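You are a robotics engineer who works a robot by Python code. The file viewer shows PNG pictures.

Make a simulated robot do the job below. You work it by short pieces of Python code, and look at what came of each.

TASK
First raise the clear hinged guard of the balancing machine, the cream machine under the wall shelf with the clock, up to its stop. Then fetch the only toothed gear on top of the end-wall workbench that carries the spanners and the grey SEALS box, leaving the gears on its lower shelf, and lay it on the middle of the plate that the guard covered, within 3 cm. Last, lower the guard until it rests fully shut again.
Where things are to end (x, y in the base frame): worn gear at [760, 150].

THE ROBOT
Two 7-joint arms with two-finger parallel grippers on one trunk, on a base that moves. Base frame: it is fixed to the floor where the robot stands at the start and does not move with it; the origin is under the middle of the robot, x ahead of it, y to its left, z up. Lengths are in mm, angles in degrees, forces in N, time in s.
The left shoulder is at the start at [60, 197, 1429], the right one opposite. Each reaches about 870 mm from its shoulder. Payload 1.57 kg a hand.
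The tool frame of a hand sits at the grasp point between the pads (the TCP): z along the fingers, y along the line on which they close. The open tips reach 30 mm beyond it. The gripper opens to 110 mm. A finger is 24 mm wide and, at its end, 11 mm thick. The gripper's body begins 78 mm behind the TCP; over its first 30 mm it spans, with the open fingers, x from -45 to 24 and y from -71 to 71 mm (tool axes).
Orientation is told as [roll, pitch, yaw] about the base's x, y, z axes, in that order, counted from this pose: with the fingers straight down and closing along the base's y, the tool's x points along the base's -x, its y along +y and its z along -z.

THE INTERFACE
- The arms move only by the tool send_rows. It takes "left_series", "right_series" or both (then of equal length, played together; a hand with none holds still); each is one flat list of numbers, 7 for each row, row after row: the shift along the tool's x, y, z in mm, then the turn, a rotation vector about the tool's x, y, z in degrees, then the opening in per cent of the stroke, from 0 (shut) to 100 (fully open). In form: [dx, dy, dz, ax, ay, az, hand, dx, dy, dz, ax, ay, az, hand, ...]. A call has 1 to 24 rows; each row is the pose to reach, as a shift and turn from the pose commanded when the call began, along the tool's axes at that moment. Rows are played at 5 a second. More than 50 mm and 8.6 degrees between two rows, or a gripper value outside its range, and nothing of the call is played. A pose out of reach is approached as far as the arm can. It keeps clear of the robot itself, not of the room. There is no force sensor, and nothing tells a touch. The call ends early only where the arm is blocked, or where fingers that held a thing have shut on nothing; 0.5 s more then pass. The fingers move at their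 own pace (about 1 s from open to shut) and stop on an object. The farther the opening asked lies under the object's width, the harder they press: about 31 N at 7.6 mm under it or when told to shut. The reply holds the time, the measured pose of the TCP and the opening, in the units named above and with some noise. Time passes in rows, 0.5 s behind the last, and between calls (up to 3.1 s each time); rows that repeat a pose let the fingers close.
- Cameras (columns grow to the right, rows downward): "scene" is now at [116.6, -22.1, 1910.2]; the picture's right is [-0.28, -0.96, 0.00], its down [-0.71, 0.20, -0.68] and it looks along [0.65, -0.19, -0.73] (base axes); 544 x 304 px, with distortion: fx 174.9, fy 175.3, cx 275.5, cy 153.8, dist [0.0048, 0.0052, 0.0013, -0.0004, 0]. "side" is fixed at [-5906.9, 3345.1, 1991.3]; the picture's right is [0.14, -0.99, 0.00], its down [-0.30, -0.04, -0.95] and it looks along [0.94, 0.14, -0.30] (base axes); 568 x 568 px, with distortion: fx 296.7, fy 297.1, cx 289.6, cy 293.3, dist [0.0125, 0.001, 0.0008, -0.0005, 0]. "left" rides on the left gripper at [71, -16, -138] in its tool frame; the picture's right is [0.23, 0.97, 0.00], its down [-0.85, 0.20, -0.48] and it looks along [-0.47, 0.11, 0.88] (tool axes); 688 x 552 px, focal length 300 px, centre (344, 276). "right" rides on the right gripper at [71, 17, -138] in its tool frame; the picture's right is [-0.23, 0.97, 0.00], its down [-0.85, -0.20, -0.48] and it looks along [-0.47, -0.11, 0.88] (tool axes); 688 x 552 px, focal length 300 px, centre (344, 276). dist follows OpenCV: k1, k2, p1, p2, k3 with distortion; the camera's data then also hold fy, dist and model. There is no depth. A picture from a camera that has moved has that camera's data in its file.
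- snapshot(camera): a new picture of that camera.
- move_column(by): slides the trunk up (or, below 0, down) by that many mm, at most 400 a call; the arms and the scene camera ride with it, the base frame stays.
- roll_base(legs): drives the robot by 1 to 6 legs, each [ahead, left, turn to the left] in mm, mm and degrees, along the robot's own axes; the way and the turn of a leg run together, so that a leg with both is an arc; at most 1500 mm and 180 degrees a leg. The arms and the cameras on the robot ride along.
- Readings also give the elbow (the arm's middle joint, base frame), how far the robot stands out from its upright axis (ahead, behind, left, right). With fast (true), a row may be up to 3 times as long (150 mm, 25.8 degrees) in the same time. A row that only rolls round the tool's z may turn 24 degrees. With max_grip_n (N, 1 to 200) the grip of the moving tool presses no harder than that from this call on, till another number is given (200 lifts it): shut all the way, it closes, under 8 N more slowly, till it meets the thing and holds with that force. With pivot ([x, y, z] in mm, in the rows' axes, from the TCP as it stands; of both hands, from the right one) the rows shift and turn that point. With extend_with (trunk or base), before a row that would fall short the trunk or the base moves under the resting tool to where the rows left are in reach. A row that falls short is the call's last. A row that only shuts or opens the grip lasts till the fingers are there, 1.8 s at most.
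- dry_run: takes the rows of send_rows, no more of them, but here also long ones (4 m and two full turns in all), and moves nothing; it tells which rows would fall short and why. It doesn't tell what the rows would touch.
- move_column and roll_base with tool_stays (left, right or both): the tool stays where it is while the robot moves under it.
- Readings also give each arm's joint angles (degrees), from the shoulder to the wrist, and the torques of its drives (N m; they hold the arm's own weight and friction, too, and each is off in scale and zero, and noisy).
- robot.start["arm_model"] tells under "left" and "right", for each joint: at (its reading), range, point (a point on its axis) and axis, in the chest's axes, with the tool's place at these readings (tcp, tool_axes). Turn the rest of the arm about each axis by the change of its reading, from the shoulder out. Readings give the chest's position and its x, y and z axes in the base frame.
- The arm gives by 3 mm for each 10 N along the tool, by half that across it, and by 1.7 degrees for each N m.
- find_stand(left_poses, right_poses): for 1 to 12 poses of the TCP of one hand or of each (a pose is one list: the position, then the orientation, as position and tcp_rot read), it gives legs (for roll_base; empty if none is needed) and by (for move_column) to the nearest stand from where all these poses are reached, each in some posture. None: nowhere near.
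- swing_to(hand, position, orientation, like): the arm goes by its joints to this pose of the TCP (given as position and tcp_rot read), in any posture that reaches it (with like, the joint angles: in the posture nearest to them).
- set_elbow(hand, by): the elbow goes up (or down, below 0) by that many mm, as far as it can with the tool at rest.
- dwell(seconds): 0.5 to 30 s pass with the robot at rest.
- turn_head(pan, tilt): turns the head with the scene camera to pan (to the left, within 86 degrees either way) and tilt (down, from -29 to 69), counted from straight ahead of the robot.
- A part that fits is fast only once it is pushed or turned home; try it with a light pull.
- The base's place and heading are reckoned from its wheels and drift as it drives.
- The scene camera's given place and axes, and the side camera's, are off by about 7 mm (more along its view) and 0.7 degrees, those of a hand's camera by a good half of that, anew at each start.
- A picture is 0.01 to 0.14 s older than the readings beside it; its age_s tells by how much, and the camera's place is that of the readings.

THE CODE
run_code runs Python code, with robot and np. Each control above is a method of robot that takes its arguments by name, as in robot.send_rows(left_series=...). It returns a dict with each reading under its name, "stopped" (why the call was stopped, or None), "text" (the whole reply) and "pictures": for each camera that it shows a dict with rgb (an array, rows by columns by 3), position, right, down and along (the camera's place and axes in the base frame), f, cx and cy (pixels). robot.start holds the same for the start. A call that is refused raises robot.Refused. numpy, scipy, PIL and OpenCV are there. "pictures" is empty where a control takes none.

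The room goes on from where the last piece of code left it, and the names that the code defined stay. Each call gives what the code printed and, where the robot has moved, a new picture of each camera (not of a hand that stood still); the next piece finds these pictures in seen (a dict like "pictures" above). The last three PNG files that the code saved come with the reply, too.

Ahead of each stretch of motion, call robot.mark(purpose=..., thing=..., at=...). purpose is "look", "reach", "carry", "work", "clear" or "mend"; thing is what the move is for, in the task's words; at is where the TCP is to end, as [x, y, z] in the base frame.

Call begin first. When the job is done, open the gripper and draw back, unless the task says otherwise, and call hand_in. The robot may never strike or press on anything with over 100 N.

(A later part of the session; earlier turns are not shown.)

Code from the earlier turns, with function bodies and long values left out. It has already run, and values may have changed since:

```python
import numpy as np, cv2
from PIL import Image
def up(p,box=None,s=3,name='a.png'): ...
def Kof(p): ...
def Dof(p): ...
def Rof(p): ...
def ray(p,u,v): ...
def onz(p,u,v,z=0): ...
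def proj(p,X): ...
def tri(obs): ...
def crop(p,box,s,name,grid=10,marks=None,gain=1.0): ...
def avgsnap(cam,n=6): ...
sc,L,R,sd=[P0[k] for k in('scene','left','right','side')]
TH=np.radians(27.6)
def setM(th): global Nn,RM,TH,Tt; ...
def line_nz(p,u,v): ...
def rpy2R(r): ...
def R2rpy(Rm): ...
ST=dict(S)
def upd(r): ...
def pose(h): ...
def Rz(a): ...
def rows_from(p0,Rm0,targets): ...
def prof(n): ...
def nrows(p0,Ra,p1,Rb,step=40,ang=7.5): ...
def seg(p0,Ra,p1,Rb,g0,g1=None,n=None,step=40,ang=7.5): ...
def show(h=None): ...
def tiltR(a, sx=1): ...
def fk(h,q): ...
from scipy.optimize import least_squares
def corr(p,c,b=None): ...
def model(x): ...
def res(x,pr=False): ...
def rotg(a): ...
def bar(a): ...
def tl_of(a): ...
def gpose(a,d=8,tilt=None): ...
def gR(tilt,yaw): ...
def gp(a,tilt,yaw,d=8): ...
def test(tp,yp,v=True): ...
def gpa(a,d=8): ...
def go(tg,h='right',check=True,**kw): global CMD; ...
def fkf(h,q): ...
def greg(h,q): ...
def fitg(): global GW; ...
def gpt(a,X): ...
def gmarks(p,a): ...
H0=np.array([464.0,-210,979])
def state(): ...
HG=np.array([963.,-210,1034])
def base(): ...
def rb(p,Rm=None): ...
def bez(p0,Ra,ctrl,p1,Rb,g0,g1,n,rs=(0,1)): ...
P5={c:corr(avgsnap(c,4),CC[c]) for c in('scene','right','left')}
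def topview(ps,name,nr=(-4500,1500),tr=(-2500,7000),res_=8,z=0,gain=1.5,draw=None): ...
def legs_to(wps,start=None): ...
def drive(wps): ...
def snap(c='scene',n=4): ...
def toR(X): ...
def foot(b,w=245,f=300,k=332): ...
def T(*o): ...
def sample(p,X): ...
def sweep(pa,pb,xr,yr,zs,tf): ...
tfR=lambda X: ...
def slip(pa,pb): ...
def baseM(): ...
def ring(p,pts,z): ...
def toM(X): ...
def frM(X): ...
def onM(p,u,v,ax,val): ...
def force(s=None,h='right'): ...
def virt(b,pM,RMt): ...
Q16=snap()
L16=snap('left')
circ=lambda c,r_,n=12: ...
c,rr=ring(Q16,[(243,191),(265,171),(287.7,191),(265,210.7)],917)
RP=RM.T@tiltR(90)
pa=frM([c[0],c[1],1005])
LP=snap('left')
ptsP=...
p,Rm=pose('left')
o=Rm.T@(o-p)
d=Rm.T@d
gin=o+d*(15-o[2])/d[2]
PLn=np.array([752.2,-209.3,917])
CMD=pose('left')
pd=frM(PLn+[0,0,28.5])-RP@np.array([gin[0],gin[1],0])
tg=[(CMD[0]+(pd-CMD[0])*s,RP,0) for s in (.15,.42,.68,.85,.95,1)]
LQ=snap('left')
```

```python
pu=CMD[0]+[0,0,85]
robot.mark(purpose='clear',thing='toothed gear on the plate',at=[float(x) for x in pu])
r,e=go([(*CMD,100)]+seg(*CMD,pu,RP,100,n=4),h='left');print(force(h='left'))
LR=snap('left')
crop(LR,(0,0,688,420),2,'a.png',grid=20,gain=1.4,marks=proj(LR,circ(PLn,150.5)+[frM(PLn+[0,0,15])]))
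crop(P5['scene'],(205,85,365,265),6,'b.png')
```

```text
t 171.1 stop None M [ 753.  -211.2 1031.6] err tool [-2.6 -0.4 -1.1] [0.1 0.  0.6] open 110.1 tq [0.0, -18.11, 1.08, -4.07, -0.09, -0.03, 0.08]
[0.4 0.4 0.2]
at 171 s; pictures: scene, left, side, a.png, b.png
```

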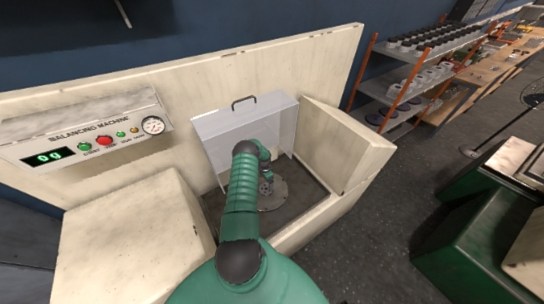

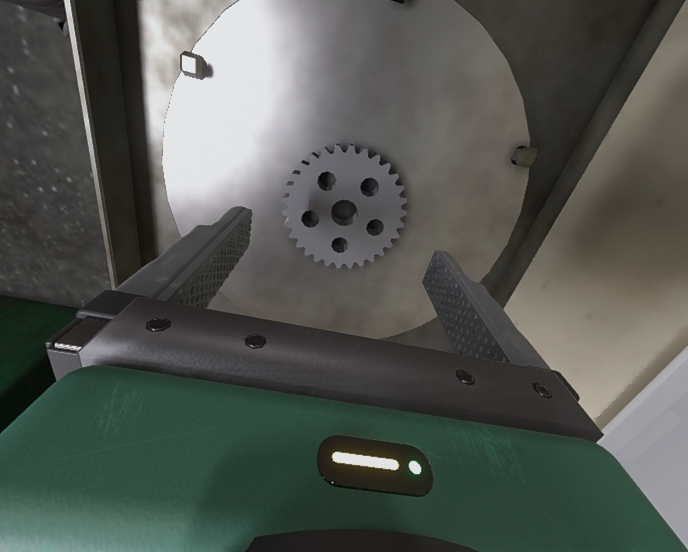

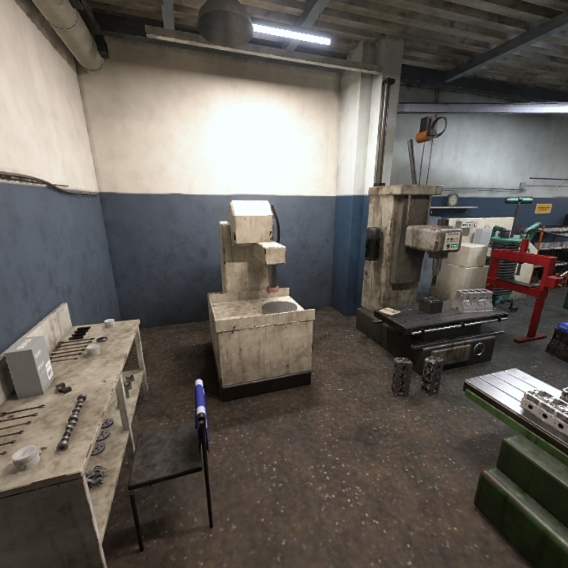

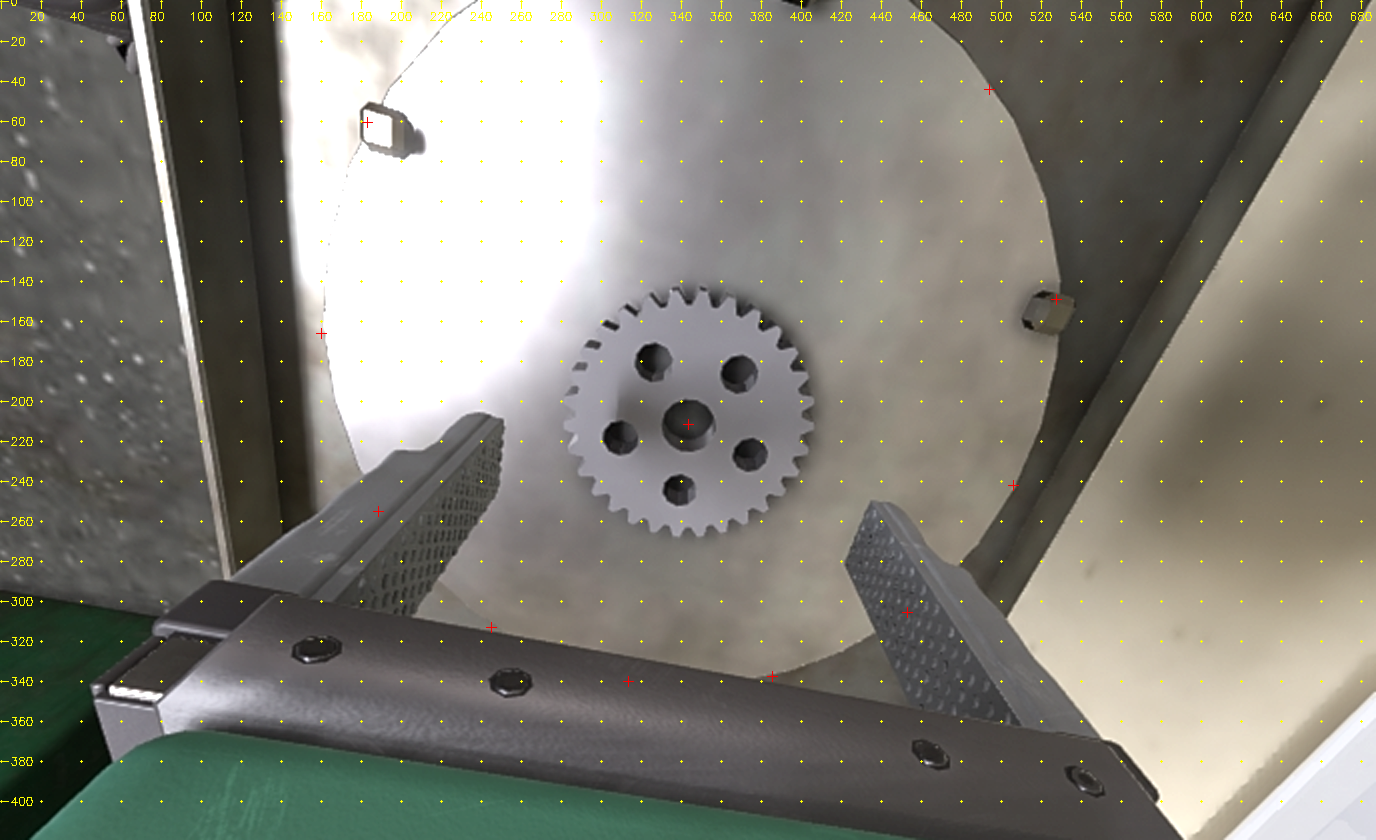

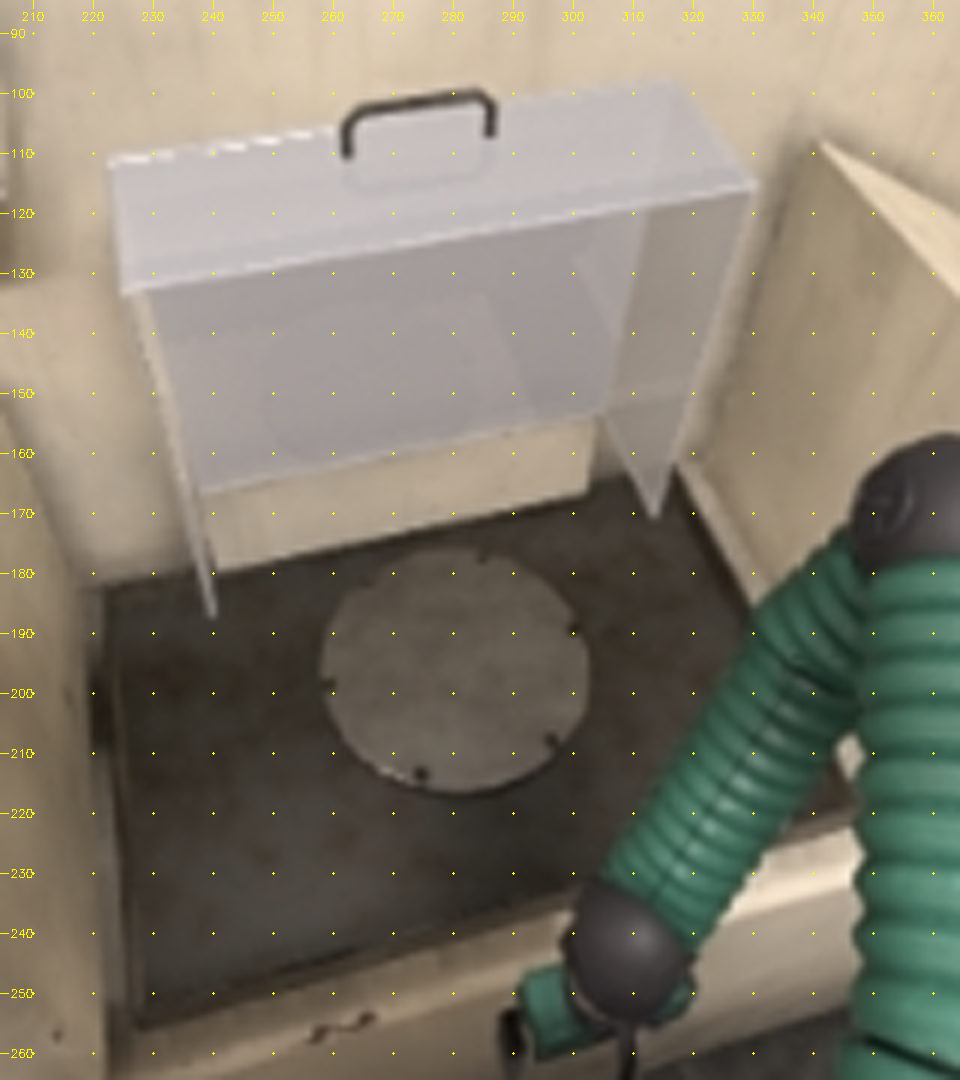

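```python
angs=[]
for a_,b_,z in (((66,0),(113,288),863),((686,0),(502,308),830)):
    A_,B_=onM(LR,*a_,2,z),onM(LR,*b_,2,z);angs.append(np.degrees(np.arctan2(-(A_-B_)[0],(A_-B_)[1])));print(A_,B_)
A_,B_=onM(Q16,201.5,140.5,2,1487),onM(Q16,298,102.3,2,1487);angs.append(np.degrees(np.arctan2(-(A_-B_)[0],(A_-B_)[1])));print(A_,B_,angs)
print('old',onM(P5['scene'],0,0,2,0)*0)
pw=frM([752.8,-209.5,0]);setM(TH+np.radians(np.mean(angs)));OM=pw-np.array([742,-210,0.])@RM
print(baseM(),gmarks(Q16,88)[:2])
CMD=pose('left')
TL2=lambda a: float(np.interp(a,[0,88],[32,45]))
pg,Rg=gp(88,TL2(88),0);ppre=pg-70*Rg[:,2]
tg=bez(*CMD,[frM([610,-210,1200]),frM([640,-210,1610])],ppre,Rg,100,28,22,rs=(0.05,.85))
edge=toM(gpt(88,[504,-210,867]))
hand=np.array([[0,y,z] for y,z in ((66,30),(-66,30),(0,30),(105,-78),(-105,-78),(105,-140),(-105,-140),(50,-243),(-50,-243))],float)
print('clear',[int(min(np.linalg.norm((toM(p+hand@Rm.T)-edge)[:,[0,2]],axis=1))) for p,Rm,g in tg])
robot.mark(purpose='reach',thing='handle of the clear hinged guard',at=[float(x) for x in pg])
print(robot.dry_run(left_series=rows_from(*CMD,tg))['text'])
print([ (toM(p)[[0,2]].round(),int(g)) for p,Rm,g in tg[12:]])
```

```text
[ 509.8 -112.3  863. ] [ 508.3 -379.   863. ]
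[1006.     6.2  830. ] [ 999.2 -323.2  830. ]
[ 785.9   36.2 1487. ] [ 781.4 -445.4 1487. ] [np.float64(-0.3078158976694475), np.float64(-1.1775300350463334), np.float64(-0.5443497485125657)]
old [0. 0. 0.]
[134.3 149.3 -88.5] [[233.4 101.1]
 [232.5 109.4]]
clear [198, 181, 160, 141, 125, 117, 119, 101, 79, 74, 61, 60, 67, 32, 24, 51, 46, 55, 38, 31, 34, 43]
every row is in reach
[(array([ 673., 1421.]), 55), (array([ 682., 1456.]), 51), (array([ 694., 1489.]), 48), (array([ 710., 1519.]), 44), (array([ 729., 1545.]), 40), (array([ 751., 1565.]), 37), (array([ 775., 1578.]), 34), (array([ 798., 1585.]), 32), (array([ 818., 1587.]), 29), (array([ 835., 1586.]), 28)]
at 171 s; pictures: scene, side
```

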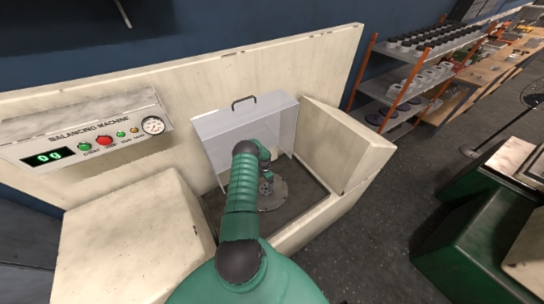

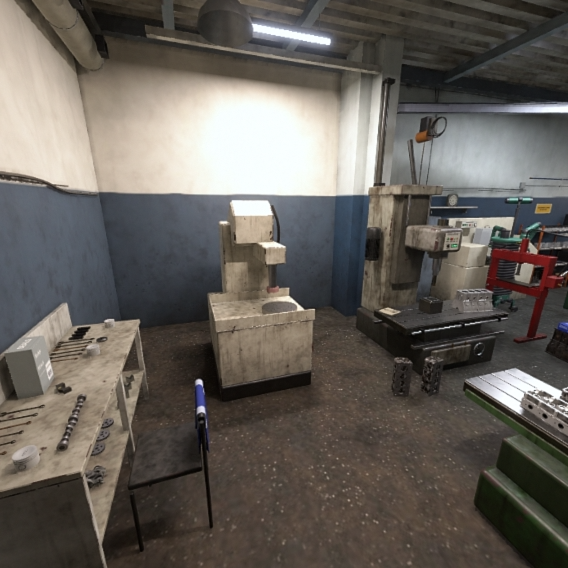

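```python
tg=bez(*CMD,[frM([585,-210,1200]),frM([570,-210,1640])],ppre,Rg,100,28,24,rs=(0.05,.8))
def hd(g): w=g*.55+14;return np.array([[0,y,z] for y,z in ((w,30),(-w,30),(w+10,-20),(-w-10,-20),(90,-78),(-90,-78),(100,-140),(-100,-140),(50,-243),(-50,-243))],float)
print('clear',[int(min(np.linalg.norm((toM(p+hd(g)@Rm.T)-edge)[:,[0,2]],axis=1))) for p,Rm,g in tg])
r,e=go(tg,h='left');print(force(h='left'),toM(ST['left_elbow']),ST['left_joint angles'])
LS=snap('left')
crop(LS,(200,60,480,340),4,'a.png',grid=10,marks=proj(LS,[gpt(88,H0+[0,48,0]),gpt(88,H0-[0,48,0]),gpt(88,H0+[40,60,0]),gpt(88,H0+[40,-60,0])]))
```

```text
clear [199, 184, 166, 149, 137, 131, 135, 129, 112, 107, 112, 107, 113, 103, 83, 73, 74, 82, 73, 62, 58, 62, 70, 79]
t 176.5 stop None M [ 833.3 -208.3 1587. ] err tool [ 1.7 -0.8 -2.3] [-0.2  0.3 -0.1] open 30.4 tq [0.6, -11.95, -1.47, -7.87, -0.63, -0.46, -0.01]
[ 2.5 -0.3  0.6] [ 414.6  -13.1 1776.2] [31.6, 19.4, -19.7, 80.0, -28.8, 48.9, -36.4]
at 176 s; pictures: scene, left, side, a.png
```

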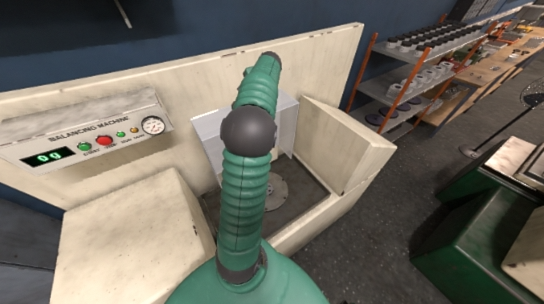

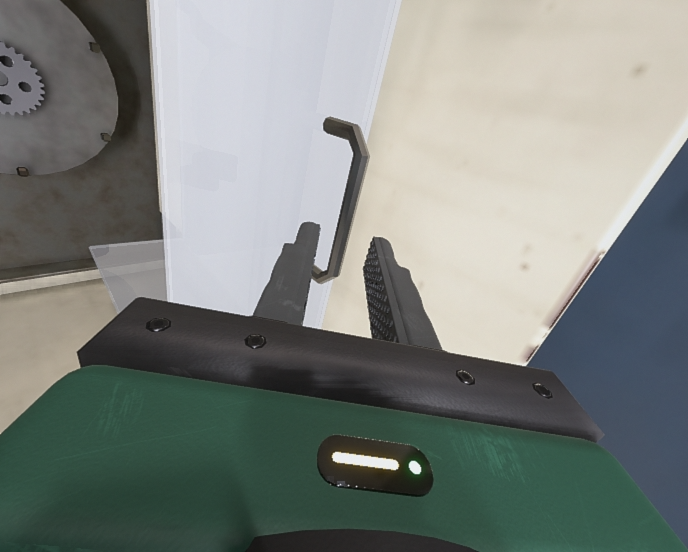

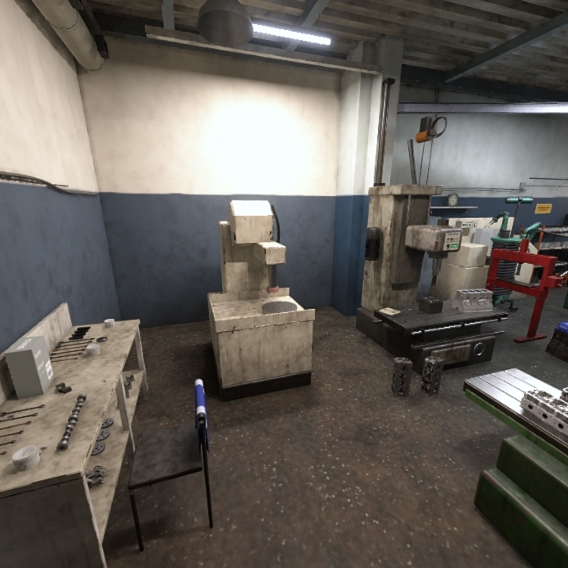

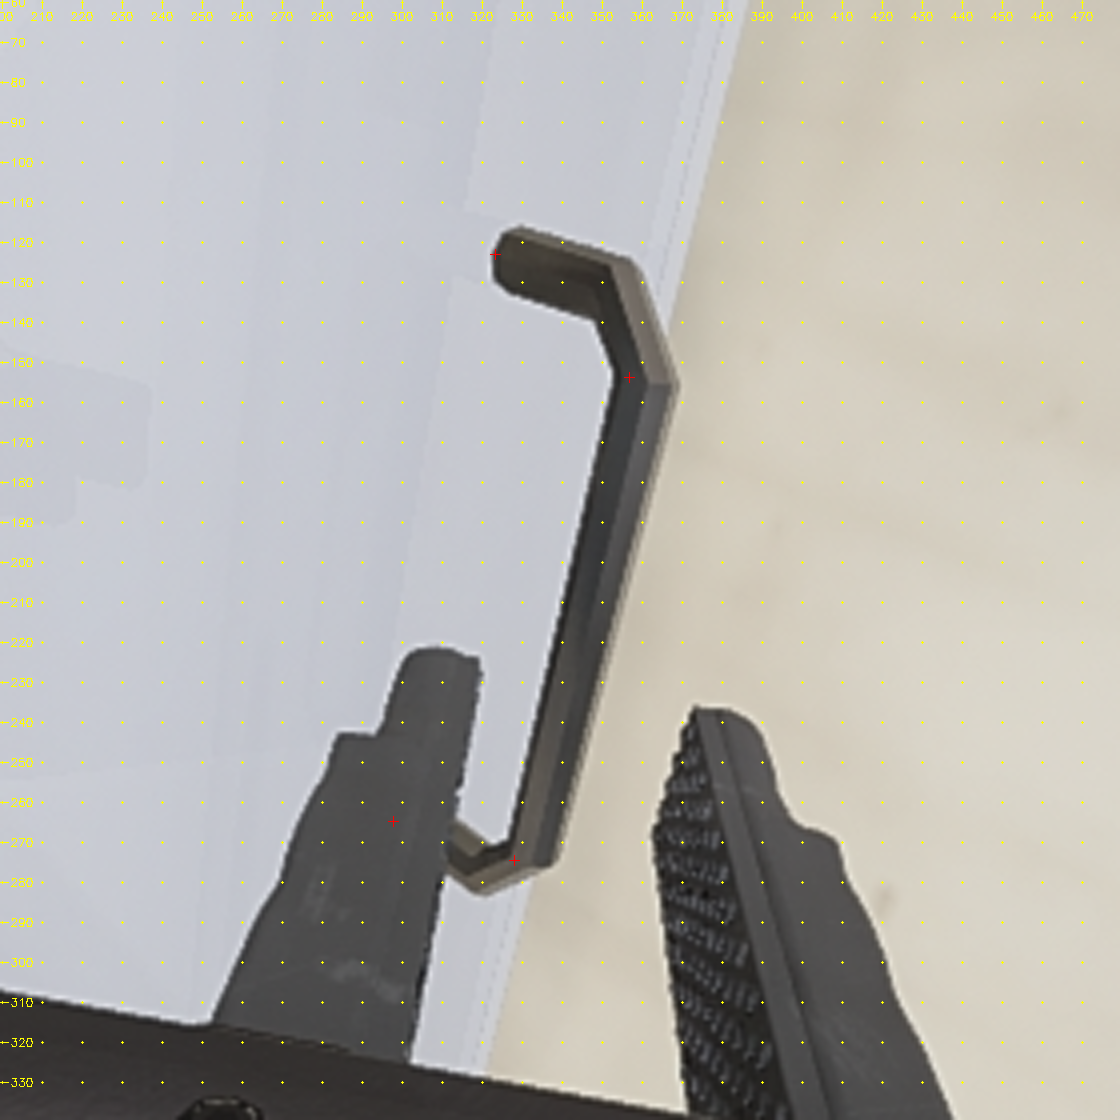

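```python
f_=lambda d:np.r_[(proj(LS,[gpt(88,H0+[0,48,0])+d@RM,gpt(88,H0-[0,48,0])+d@RM,gpt(88,H0+[40,60,0])+d@RM])-np.array([(361,154.5),(332.5,273),(328,124.5)])).ravel(),d/5]
dd=least_squares(f_,np.zeros(3)).x;print(dd)
HG=HG+dd;H0=H0+dd
CMD=pose('left');pg,Rg=gp(88,TL2(88),0)
print(robot.dry_run(left_series=rows_from(*CMD,[(*gp(a,TL2(a),0),0) for a in np.linspace(88,-1,20)]))['text'])
r,e=go(seg(*CMD,pg,Rg,28,n=5),h='left');print(force(h='left'))
LT=snap('left')
crop(LT,(220,100,480,340),4,'a.png',grid=10,marks=proj(LT,[gpt(88,H0+[0,48,0]),gpt(88,H0),gpt(88,H0+[40,60,0])]))
if np.linalg.norm(force(h='left'))<7:
    r,e=go([(*CMD,0)],h='left');print(force(h='left'))
```

```text
[ 5.1 -0.1 -0.4]
every row is in reach
t 178.0 stop None M [ 891.4 -212.  1534.4] err tool [-1.8 -0.2  2.1] [-0.   0.1  0.4] open 30.4 tq [-0.21, -15.05, -2.01, -7.69, -0.62, -0.7, 0.06]
[ 1.6 -0.4  1.3]
t 178.5 stop None M [ 890.6 -210.8 1535.5] err tool [-0.6  0.   0.7] [ 0.4 -0.1 -0.1] open 11.9 tq [0.51, -15.29, -1.95, -8.14, -0.62, -0.95, -0.05]
[ 3.1 -0.7  1.6]
at 179 s; pictures: scene, left, side, a.png
```

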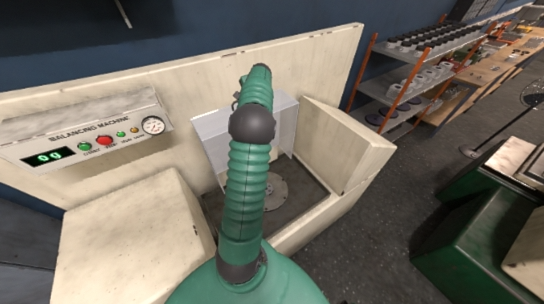

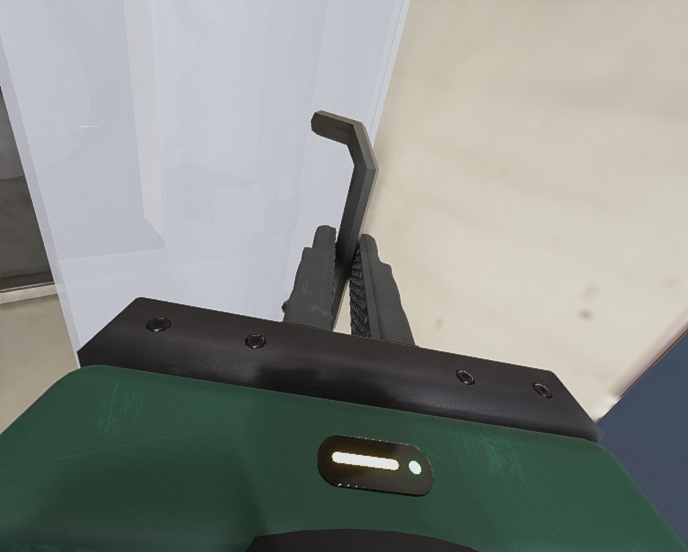

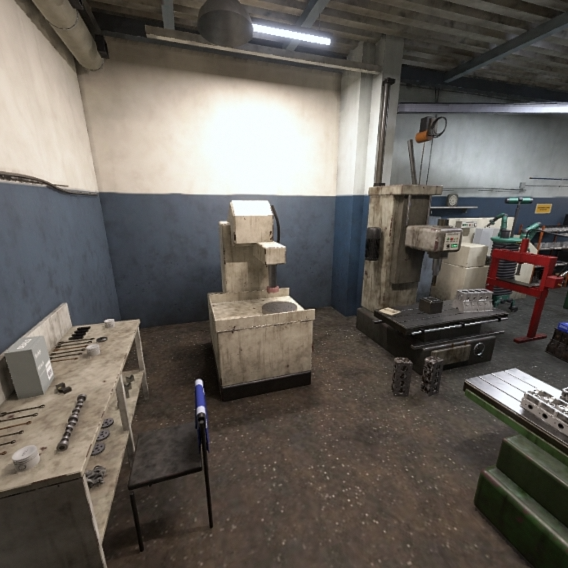

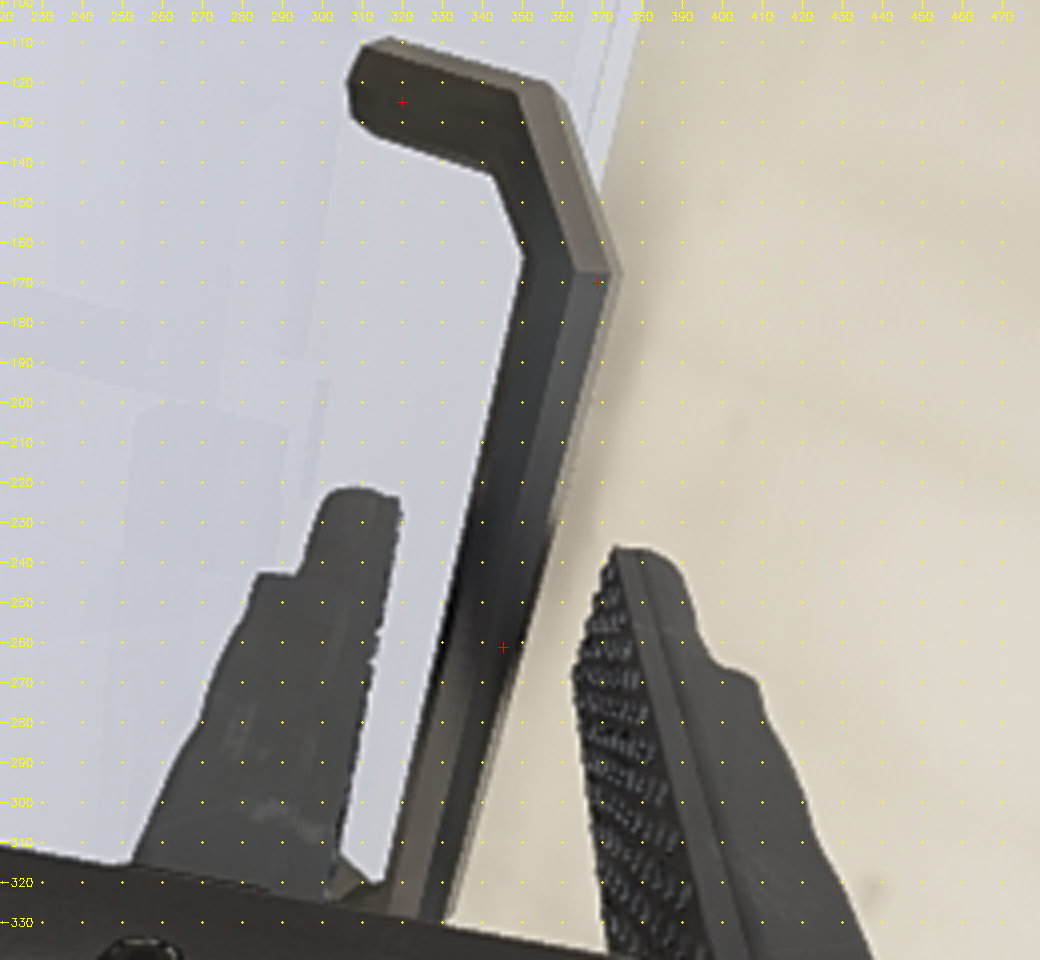

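```python
HG=HG-[2,0,0];H0=H0-[2,0,0]
def state(h='left'):
    p,Rm=pose(h);b=toM(p+8*Rm[:,2])-HG;ang=np.degrees(np.arctan2(b[2],-b[0]));F=force(h=h)
    u=np.array([b[0],0,b[2]]);r=np.linalg.norm(u);u/=r;tg=np.array([u[2],0,-u[0]])
    a=ang-np.degrees(np.arctan2(H0[2]-HG[2],HG[0]-H0[0]));el=toM(ST[h+'_elbow'])
    print('   angle %.2f radius %.1f Ftan %.1f Fout %.1f Fside %.1f'%(a,r,F@tg,F@u,F[1]),'elbow',el,'r',np.linalg.norm((el-HG)[[0,2]]).round(),ST[h+'_joint angles']);return a,r,F@tg,F@u
g2=lambda a:(*gp(a,TL2(a),0),0)
robot.mark(purpose='work',thing='clear hinged guard: lower it shut',at=[float(x) for x in g2(0)[0]])
r,e=go([g2(a) for a in 88-43*prof(17)],h='left');state()
```

```text
t 182.4 stop None M [ 565.7 -211.6 1353.7] err tool [-1.5 -0.6 -2.6] [ 0.1 -0.4 -0.2] open 11.9 tq [1.21, -8.25, -1.75, -2.41, 0.15, 0.69, -0.14]
   angle 44.94 radius 504.6 Ftan -0.5 Fout -2.7 Fside 2.0 elbow [ 314.8  -49.7 1770. ] r 983.0 [-12.7, 21.0, -21.7, 134.6, -73.7, 45.2, 55.3]
at 182 s; pictures: scene, left, side
```

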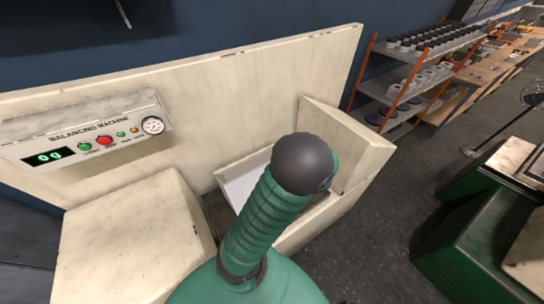

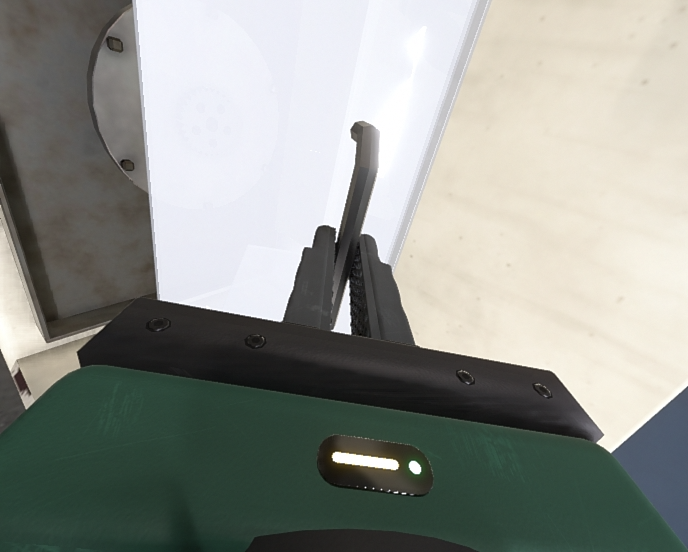

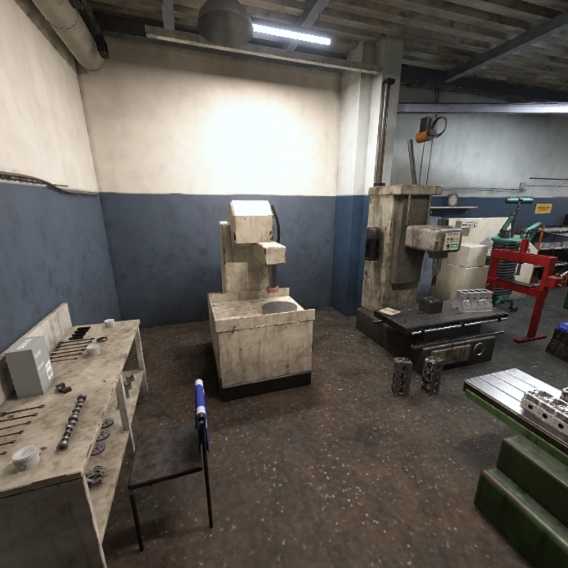

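```python
r,e=go([g2(a) for a in 45-43.5*prof(17)],h='left');a,rad,Ft,Fo=state()
ac=1.5
while r['stopped'] is None and Ft>-7 and ac>-2.2 and abs(Fo)<20:
    ac-=1.1
    r,e=go([g2(ac+.5),g2(ac)],h='left');a,rad,Ft,Fo=state()
print(ac)
```

```text
t 186.2 stop None M [ 454.6 -211.1  996.3] err tool [-0.9 -2.  -4. ] [-0.2 -0.1 -0.2] open 11.9 tq [1.06, -11.53, -1.69, 2.74, 0.89, 0.75, -0.13]
   angle 1.59 radius 506.4 Ftan 0.6 Fout -1.7 Fside 4.6 elbow [ 213.  -193.  1435.4] r 854.0 [-24.6, 93.0, -7.5, 93.4, -69.3, 48.6, 94.4]
t 186.9 stop None M [ 455.4 -212.4  987.5] err tool [-2.2 -1.4 -4.5] [-0.1 -0.1 -0.1] open 11.9 tq [1.02, -11.2, -1.55, 2.66, 0.83, 0.8, -0.05]
   angle 0.59 radius 506.4 Ftan 0.4 Fout -1.7 Fside 4.6 elbow [ 216.7 -189.5 1429.4] r 848.0 [-24.4, 94.7, -7.5, 91.4, -69.0, 48.7, 94.0]
t 187.6 stop None M [ 456.  -212.2  984.3] err tool [-2.   3.8 -8.3] [-0.9 -0.1 -0.2] open 11.9 tq [1.57, -5.31, 3.55, 0.21, 0.97, -3.3, -0.09]
   angle 0.23 radius 506.1 Ftan -21.5 Fout -0.1 Fside 4.6 elbow [ 216.5 -184.9 1422.4] r 844.0 [-24.2, 96.0, -7.5, 89.6, -68.6, 49.6, 93.2]
-0.7000000000000002
at 188 s; pictures: scene, left, side
```

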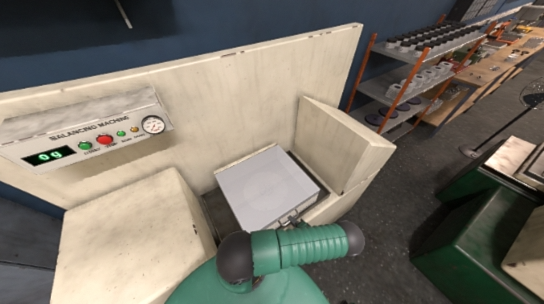

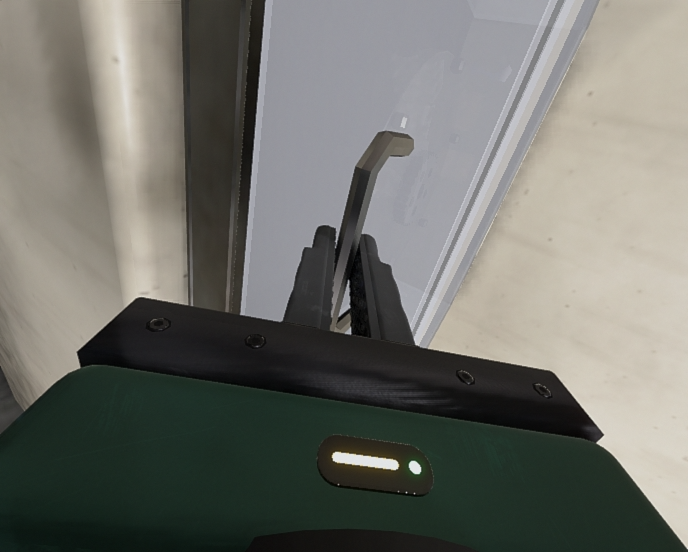

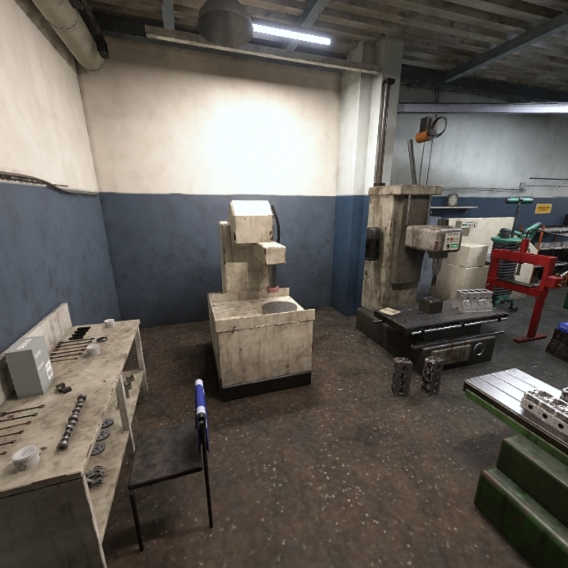

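```python
pe,Re=gp(-0.1,TL2(0),0)
pb=pe-50*Re[:,2];pf=frM([335,-210,1075]);Rf=RM.T@tiltR(65)
robot.mark(purpose='clear',thing='handle of the clear hinged guard',at=[float(x) for x in pf])
tg=[(pe,Re,0),(pe,Re,28),(pe-12*Re[:,2],Re,28),(pe-30*Re[:,2],Re,28),(pb,Re,28)]+seg(pb,Re,pf,Rf,28,100,n=7)
r,e=go(tg,h='left');print(force(h='left'));show()
QF=snap();LF=snap('left');SDF=snap('side')
crop(QF,(195,125,345,255),8,'a.png',marks=np.vstack([gmarks(QF,0),proj(QF,frM([742,-210,932]))]))
im=QF['rgb'].astype(float);m=im[175:205,250:280].mean((0,1));im=np.clip((im-m)*14+128,0,255).astype(np.uint8)
crop(im,(225,155,305,225),10,'b.png',marks=proj(QF,frM([742,-210,932])))
d=np.abs(SDF['rgb'].astype(float)-sd['rgb']).mean(2)
Image.fromarray(np.hstack([sd['rgb'],SDF['rgb'],np.repeat(np.clip(d*5,0,255).astype(np.uint8)[...,None],3,2)])).save('c.png')
```

```text
t 191.2 stop None M [ 334.9 -209.9 1074.6] err tool [ 0.1 -0.3  0.3] [ 0.1 -0.1  0.1] open 110.0 tq [0.38, -12.98, -0.6, -0.92, -0.08, 0.51, -0.01]
[ 1.4 -1.2 -1.9]
stopped None | t 191.2 | left_position [257.9, -173.4, 1074.6] | left_tcp_rot [24.9, 0.0, -67.8] | left_opening 110.0 | left_joint angles [-16.7, 61.3, 2.7, 120.4, -78.2, 26.8, 95.5] | left_joint torques [0.38, -12.98, -0.6, -0.92, -0.08, 0.51, -0.01] | left_elbow [170.5, -183.3, 1605.2] | right_position [-62.3, -230.5, 1074.7] | right_tcp_rot [0.0, 0.0, -66.2] | right_opening 109.6 | right_joint angles [-0.9, 59.3, 15.5, 137.3, 41.1, -20.5, -30.5] | right_joint torques [0.0, -11.27, 1.41, 2.02, 0.05, 0.1, 0.01] | right_elbow [-95.3, -309.9, 1618.0] | trunk travel left (down, up) [-984.0, 6.0] | robot x, y, heading [-64.1, 82.7, -66.2] | stands out [429.0, 308.0, 290.0, 294.0] | chest position [-64.8, 78.3, 1488.6] | head pan, tilt [55.0, 48.1] | left joints allow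 a turn about the tool's z of [270.0, -80.0] | right joints allow a turn about the tool's z of [280.0, -220.0] | cut short leg 3 |
at 191 s; pictures: scene, left, side, a.png, b.png, c.png
```

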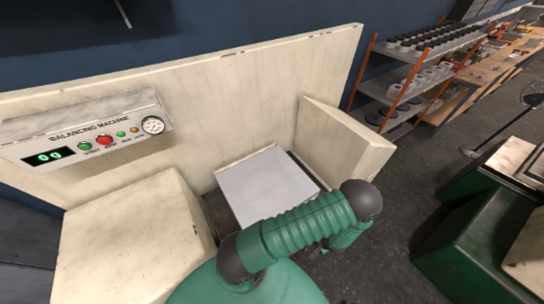

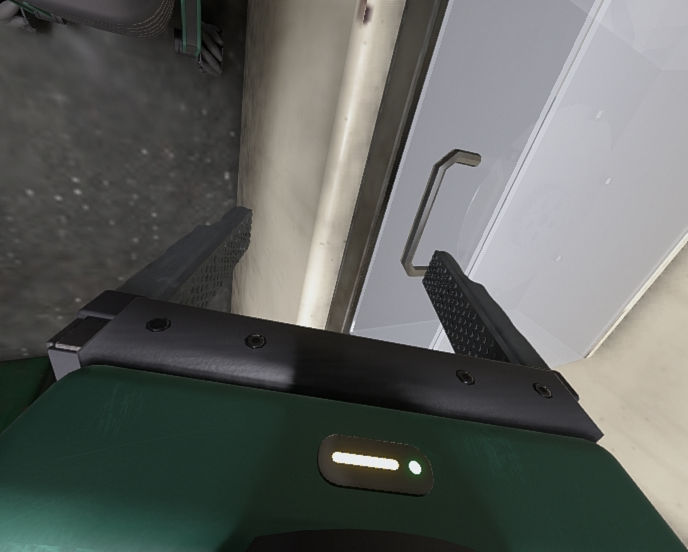

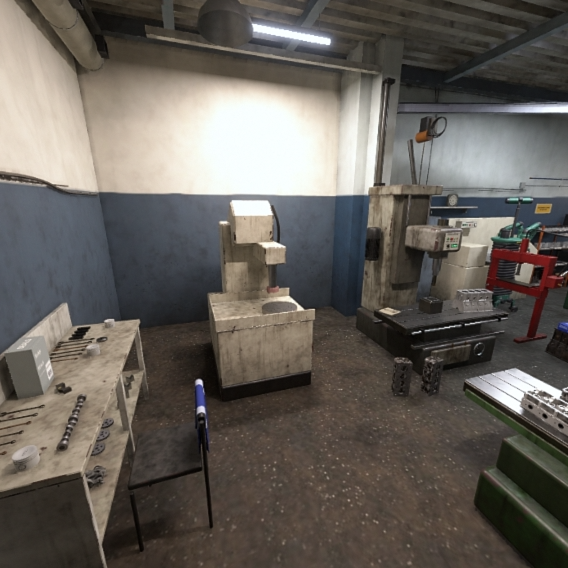

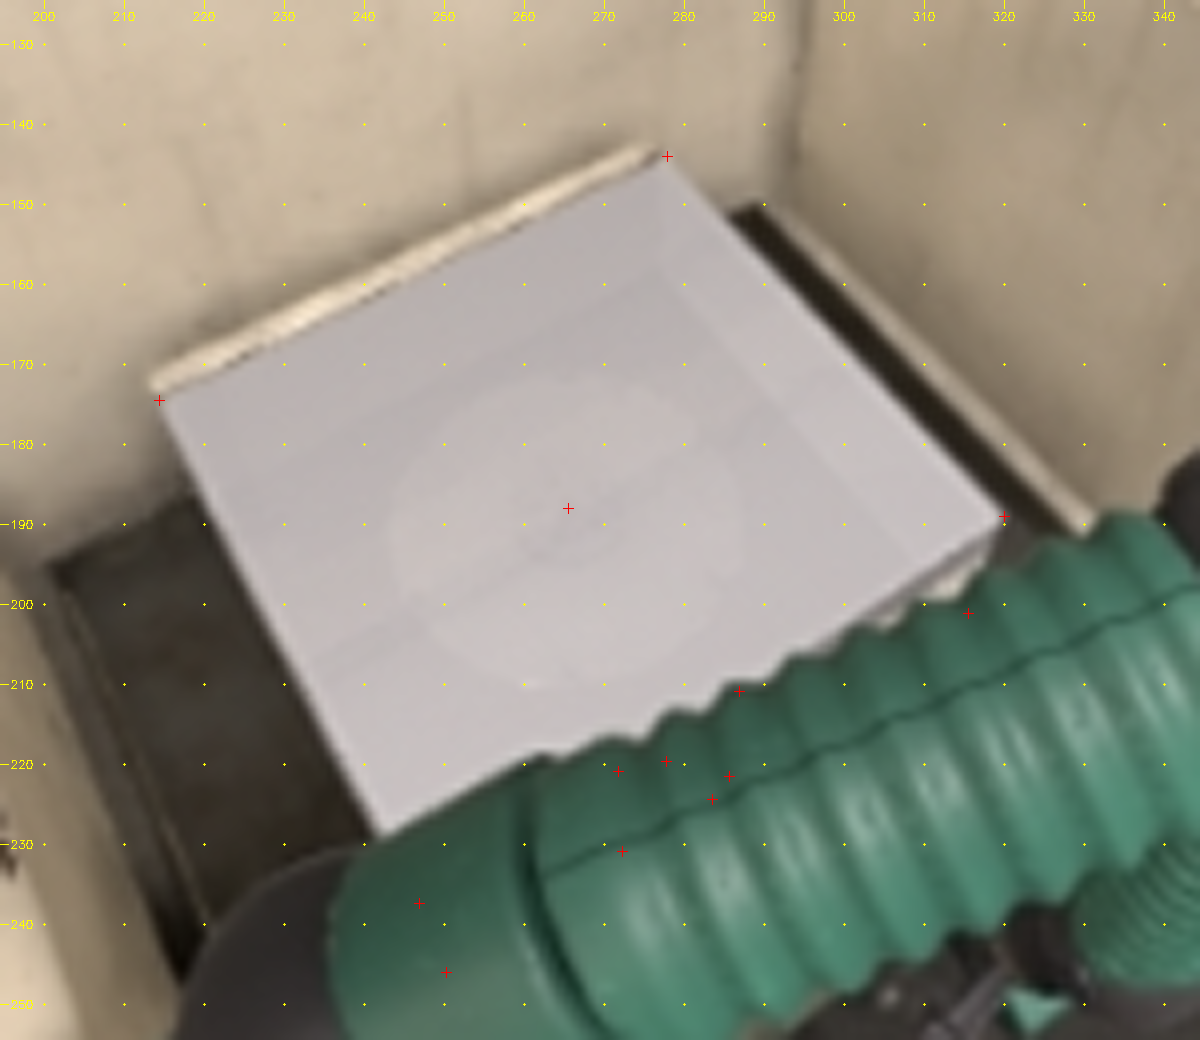

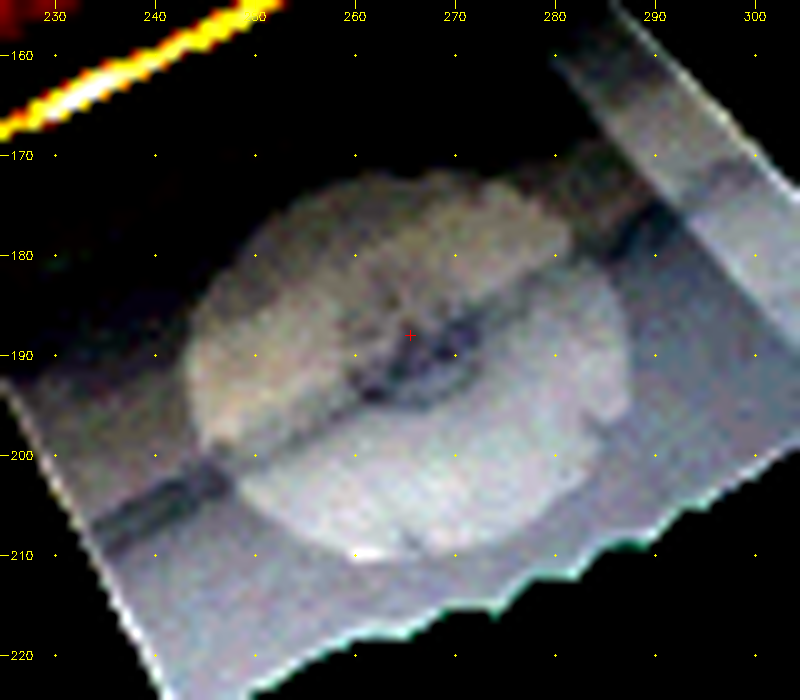

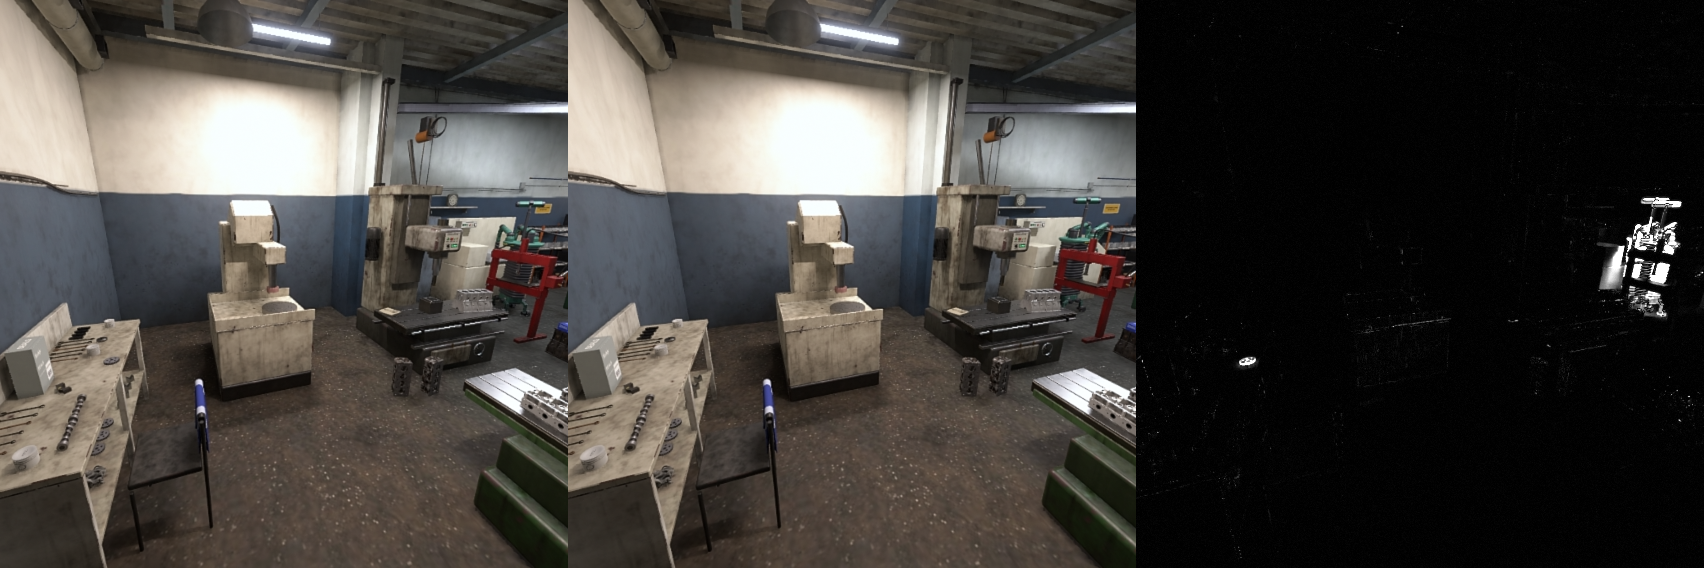

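```python
f_=lambda x:np.r_[(proj(LF,[gpt(x[0],H0+[0,48,0])+[x[1],x[2],0]@RM,gpt(x[0],H0-[0,48,0])+[x[1],x[2],0]@RM])-np.array([(437.5,166),(406.5,262)])).ravel(),x[1:]/3]
x=least_squares(f_,np.zeros(3)).x;print(x,bar(x[0]))
crop(LF,(360,110,620,320),5,'a.png',marks=np.vstack([gmarks(LF,0),proj(LF,frM([742,-210,932]))]))
```

```text
[-0.2 -1.9 -0.6] [ 467.3 -210.1  976.5]
at 191 s; pictures: a.png
```

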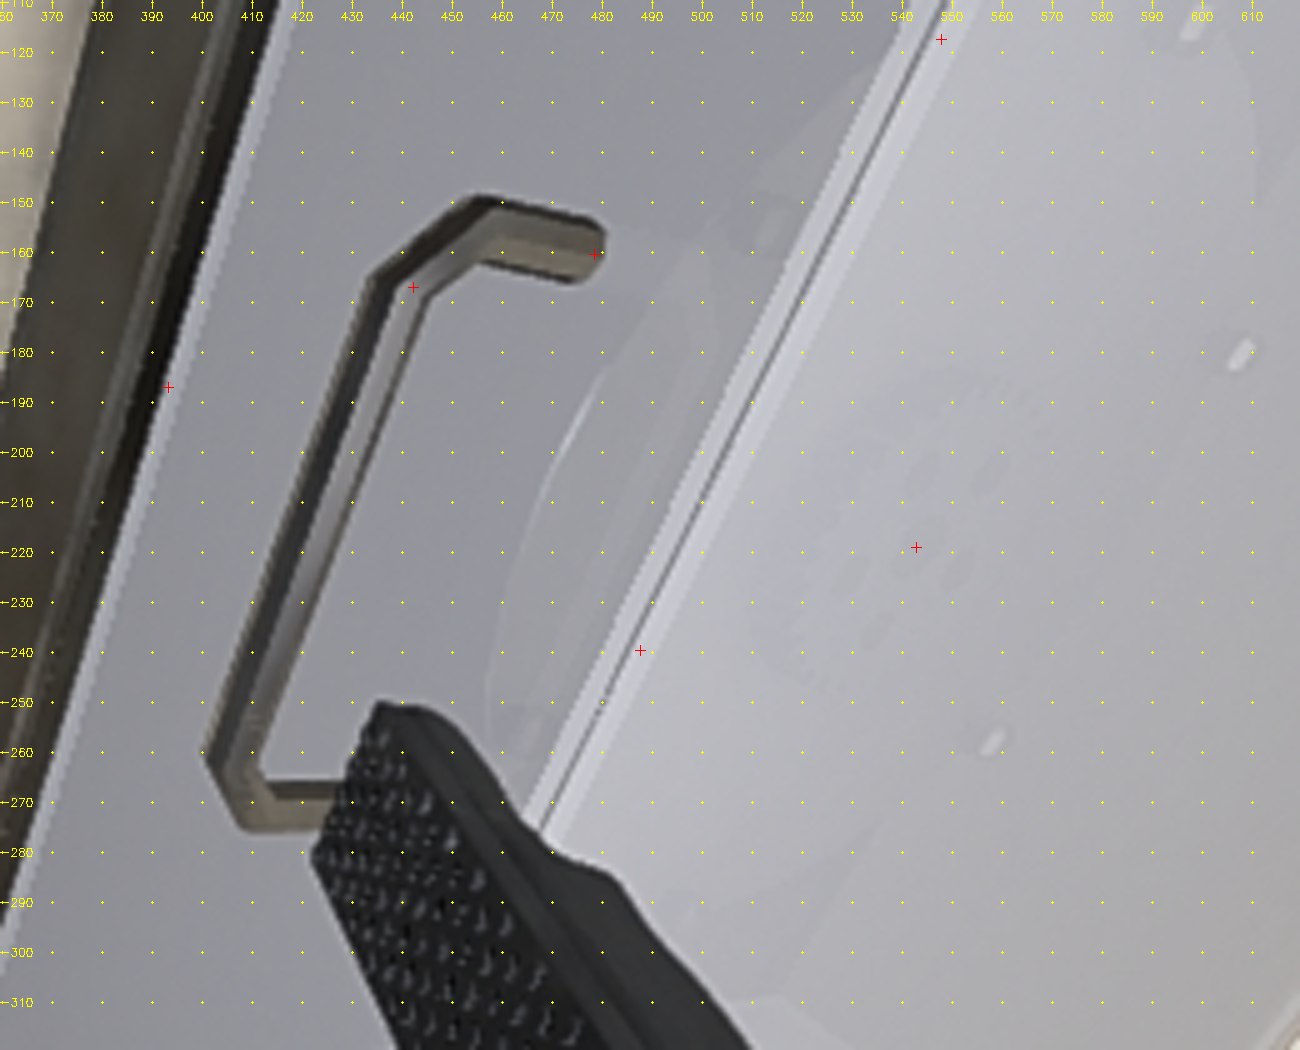

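Request:
hand_in()

```text
Handed in.
```

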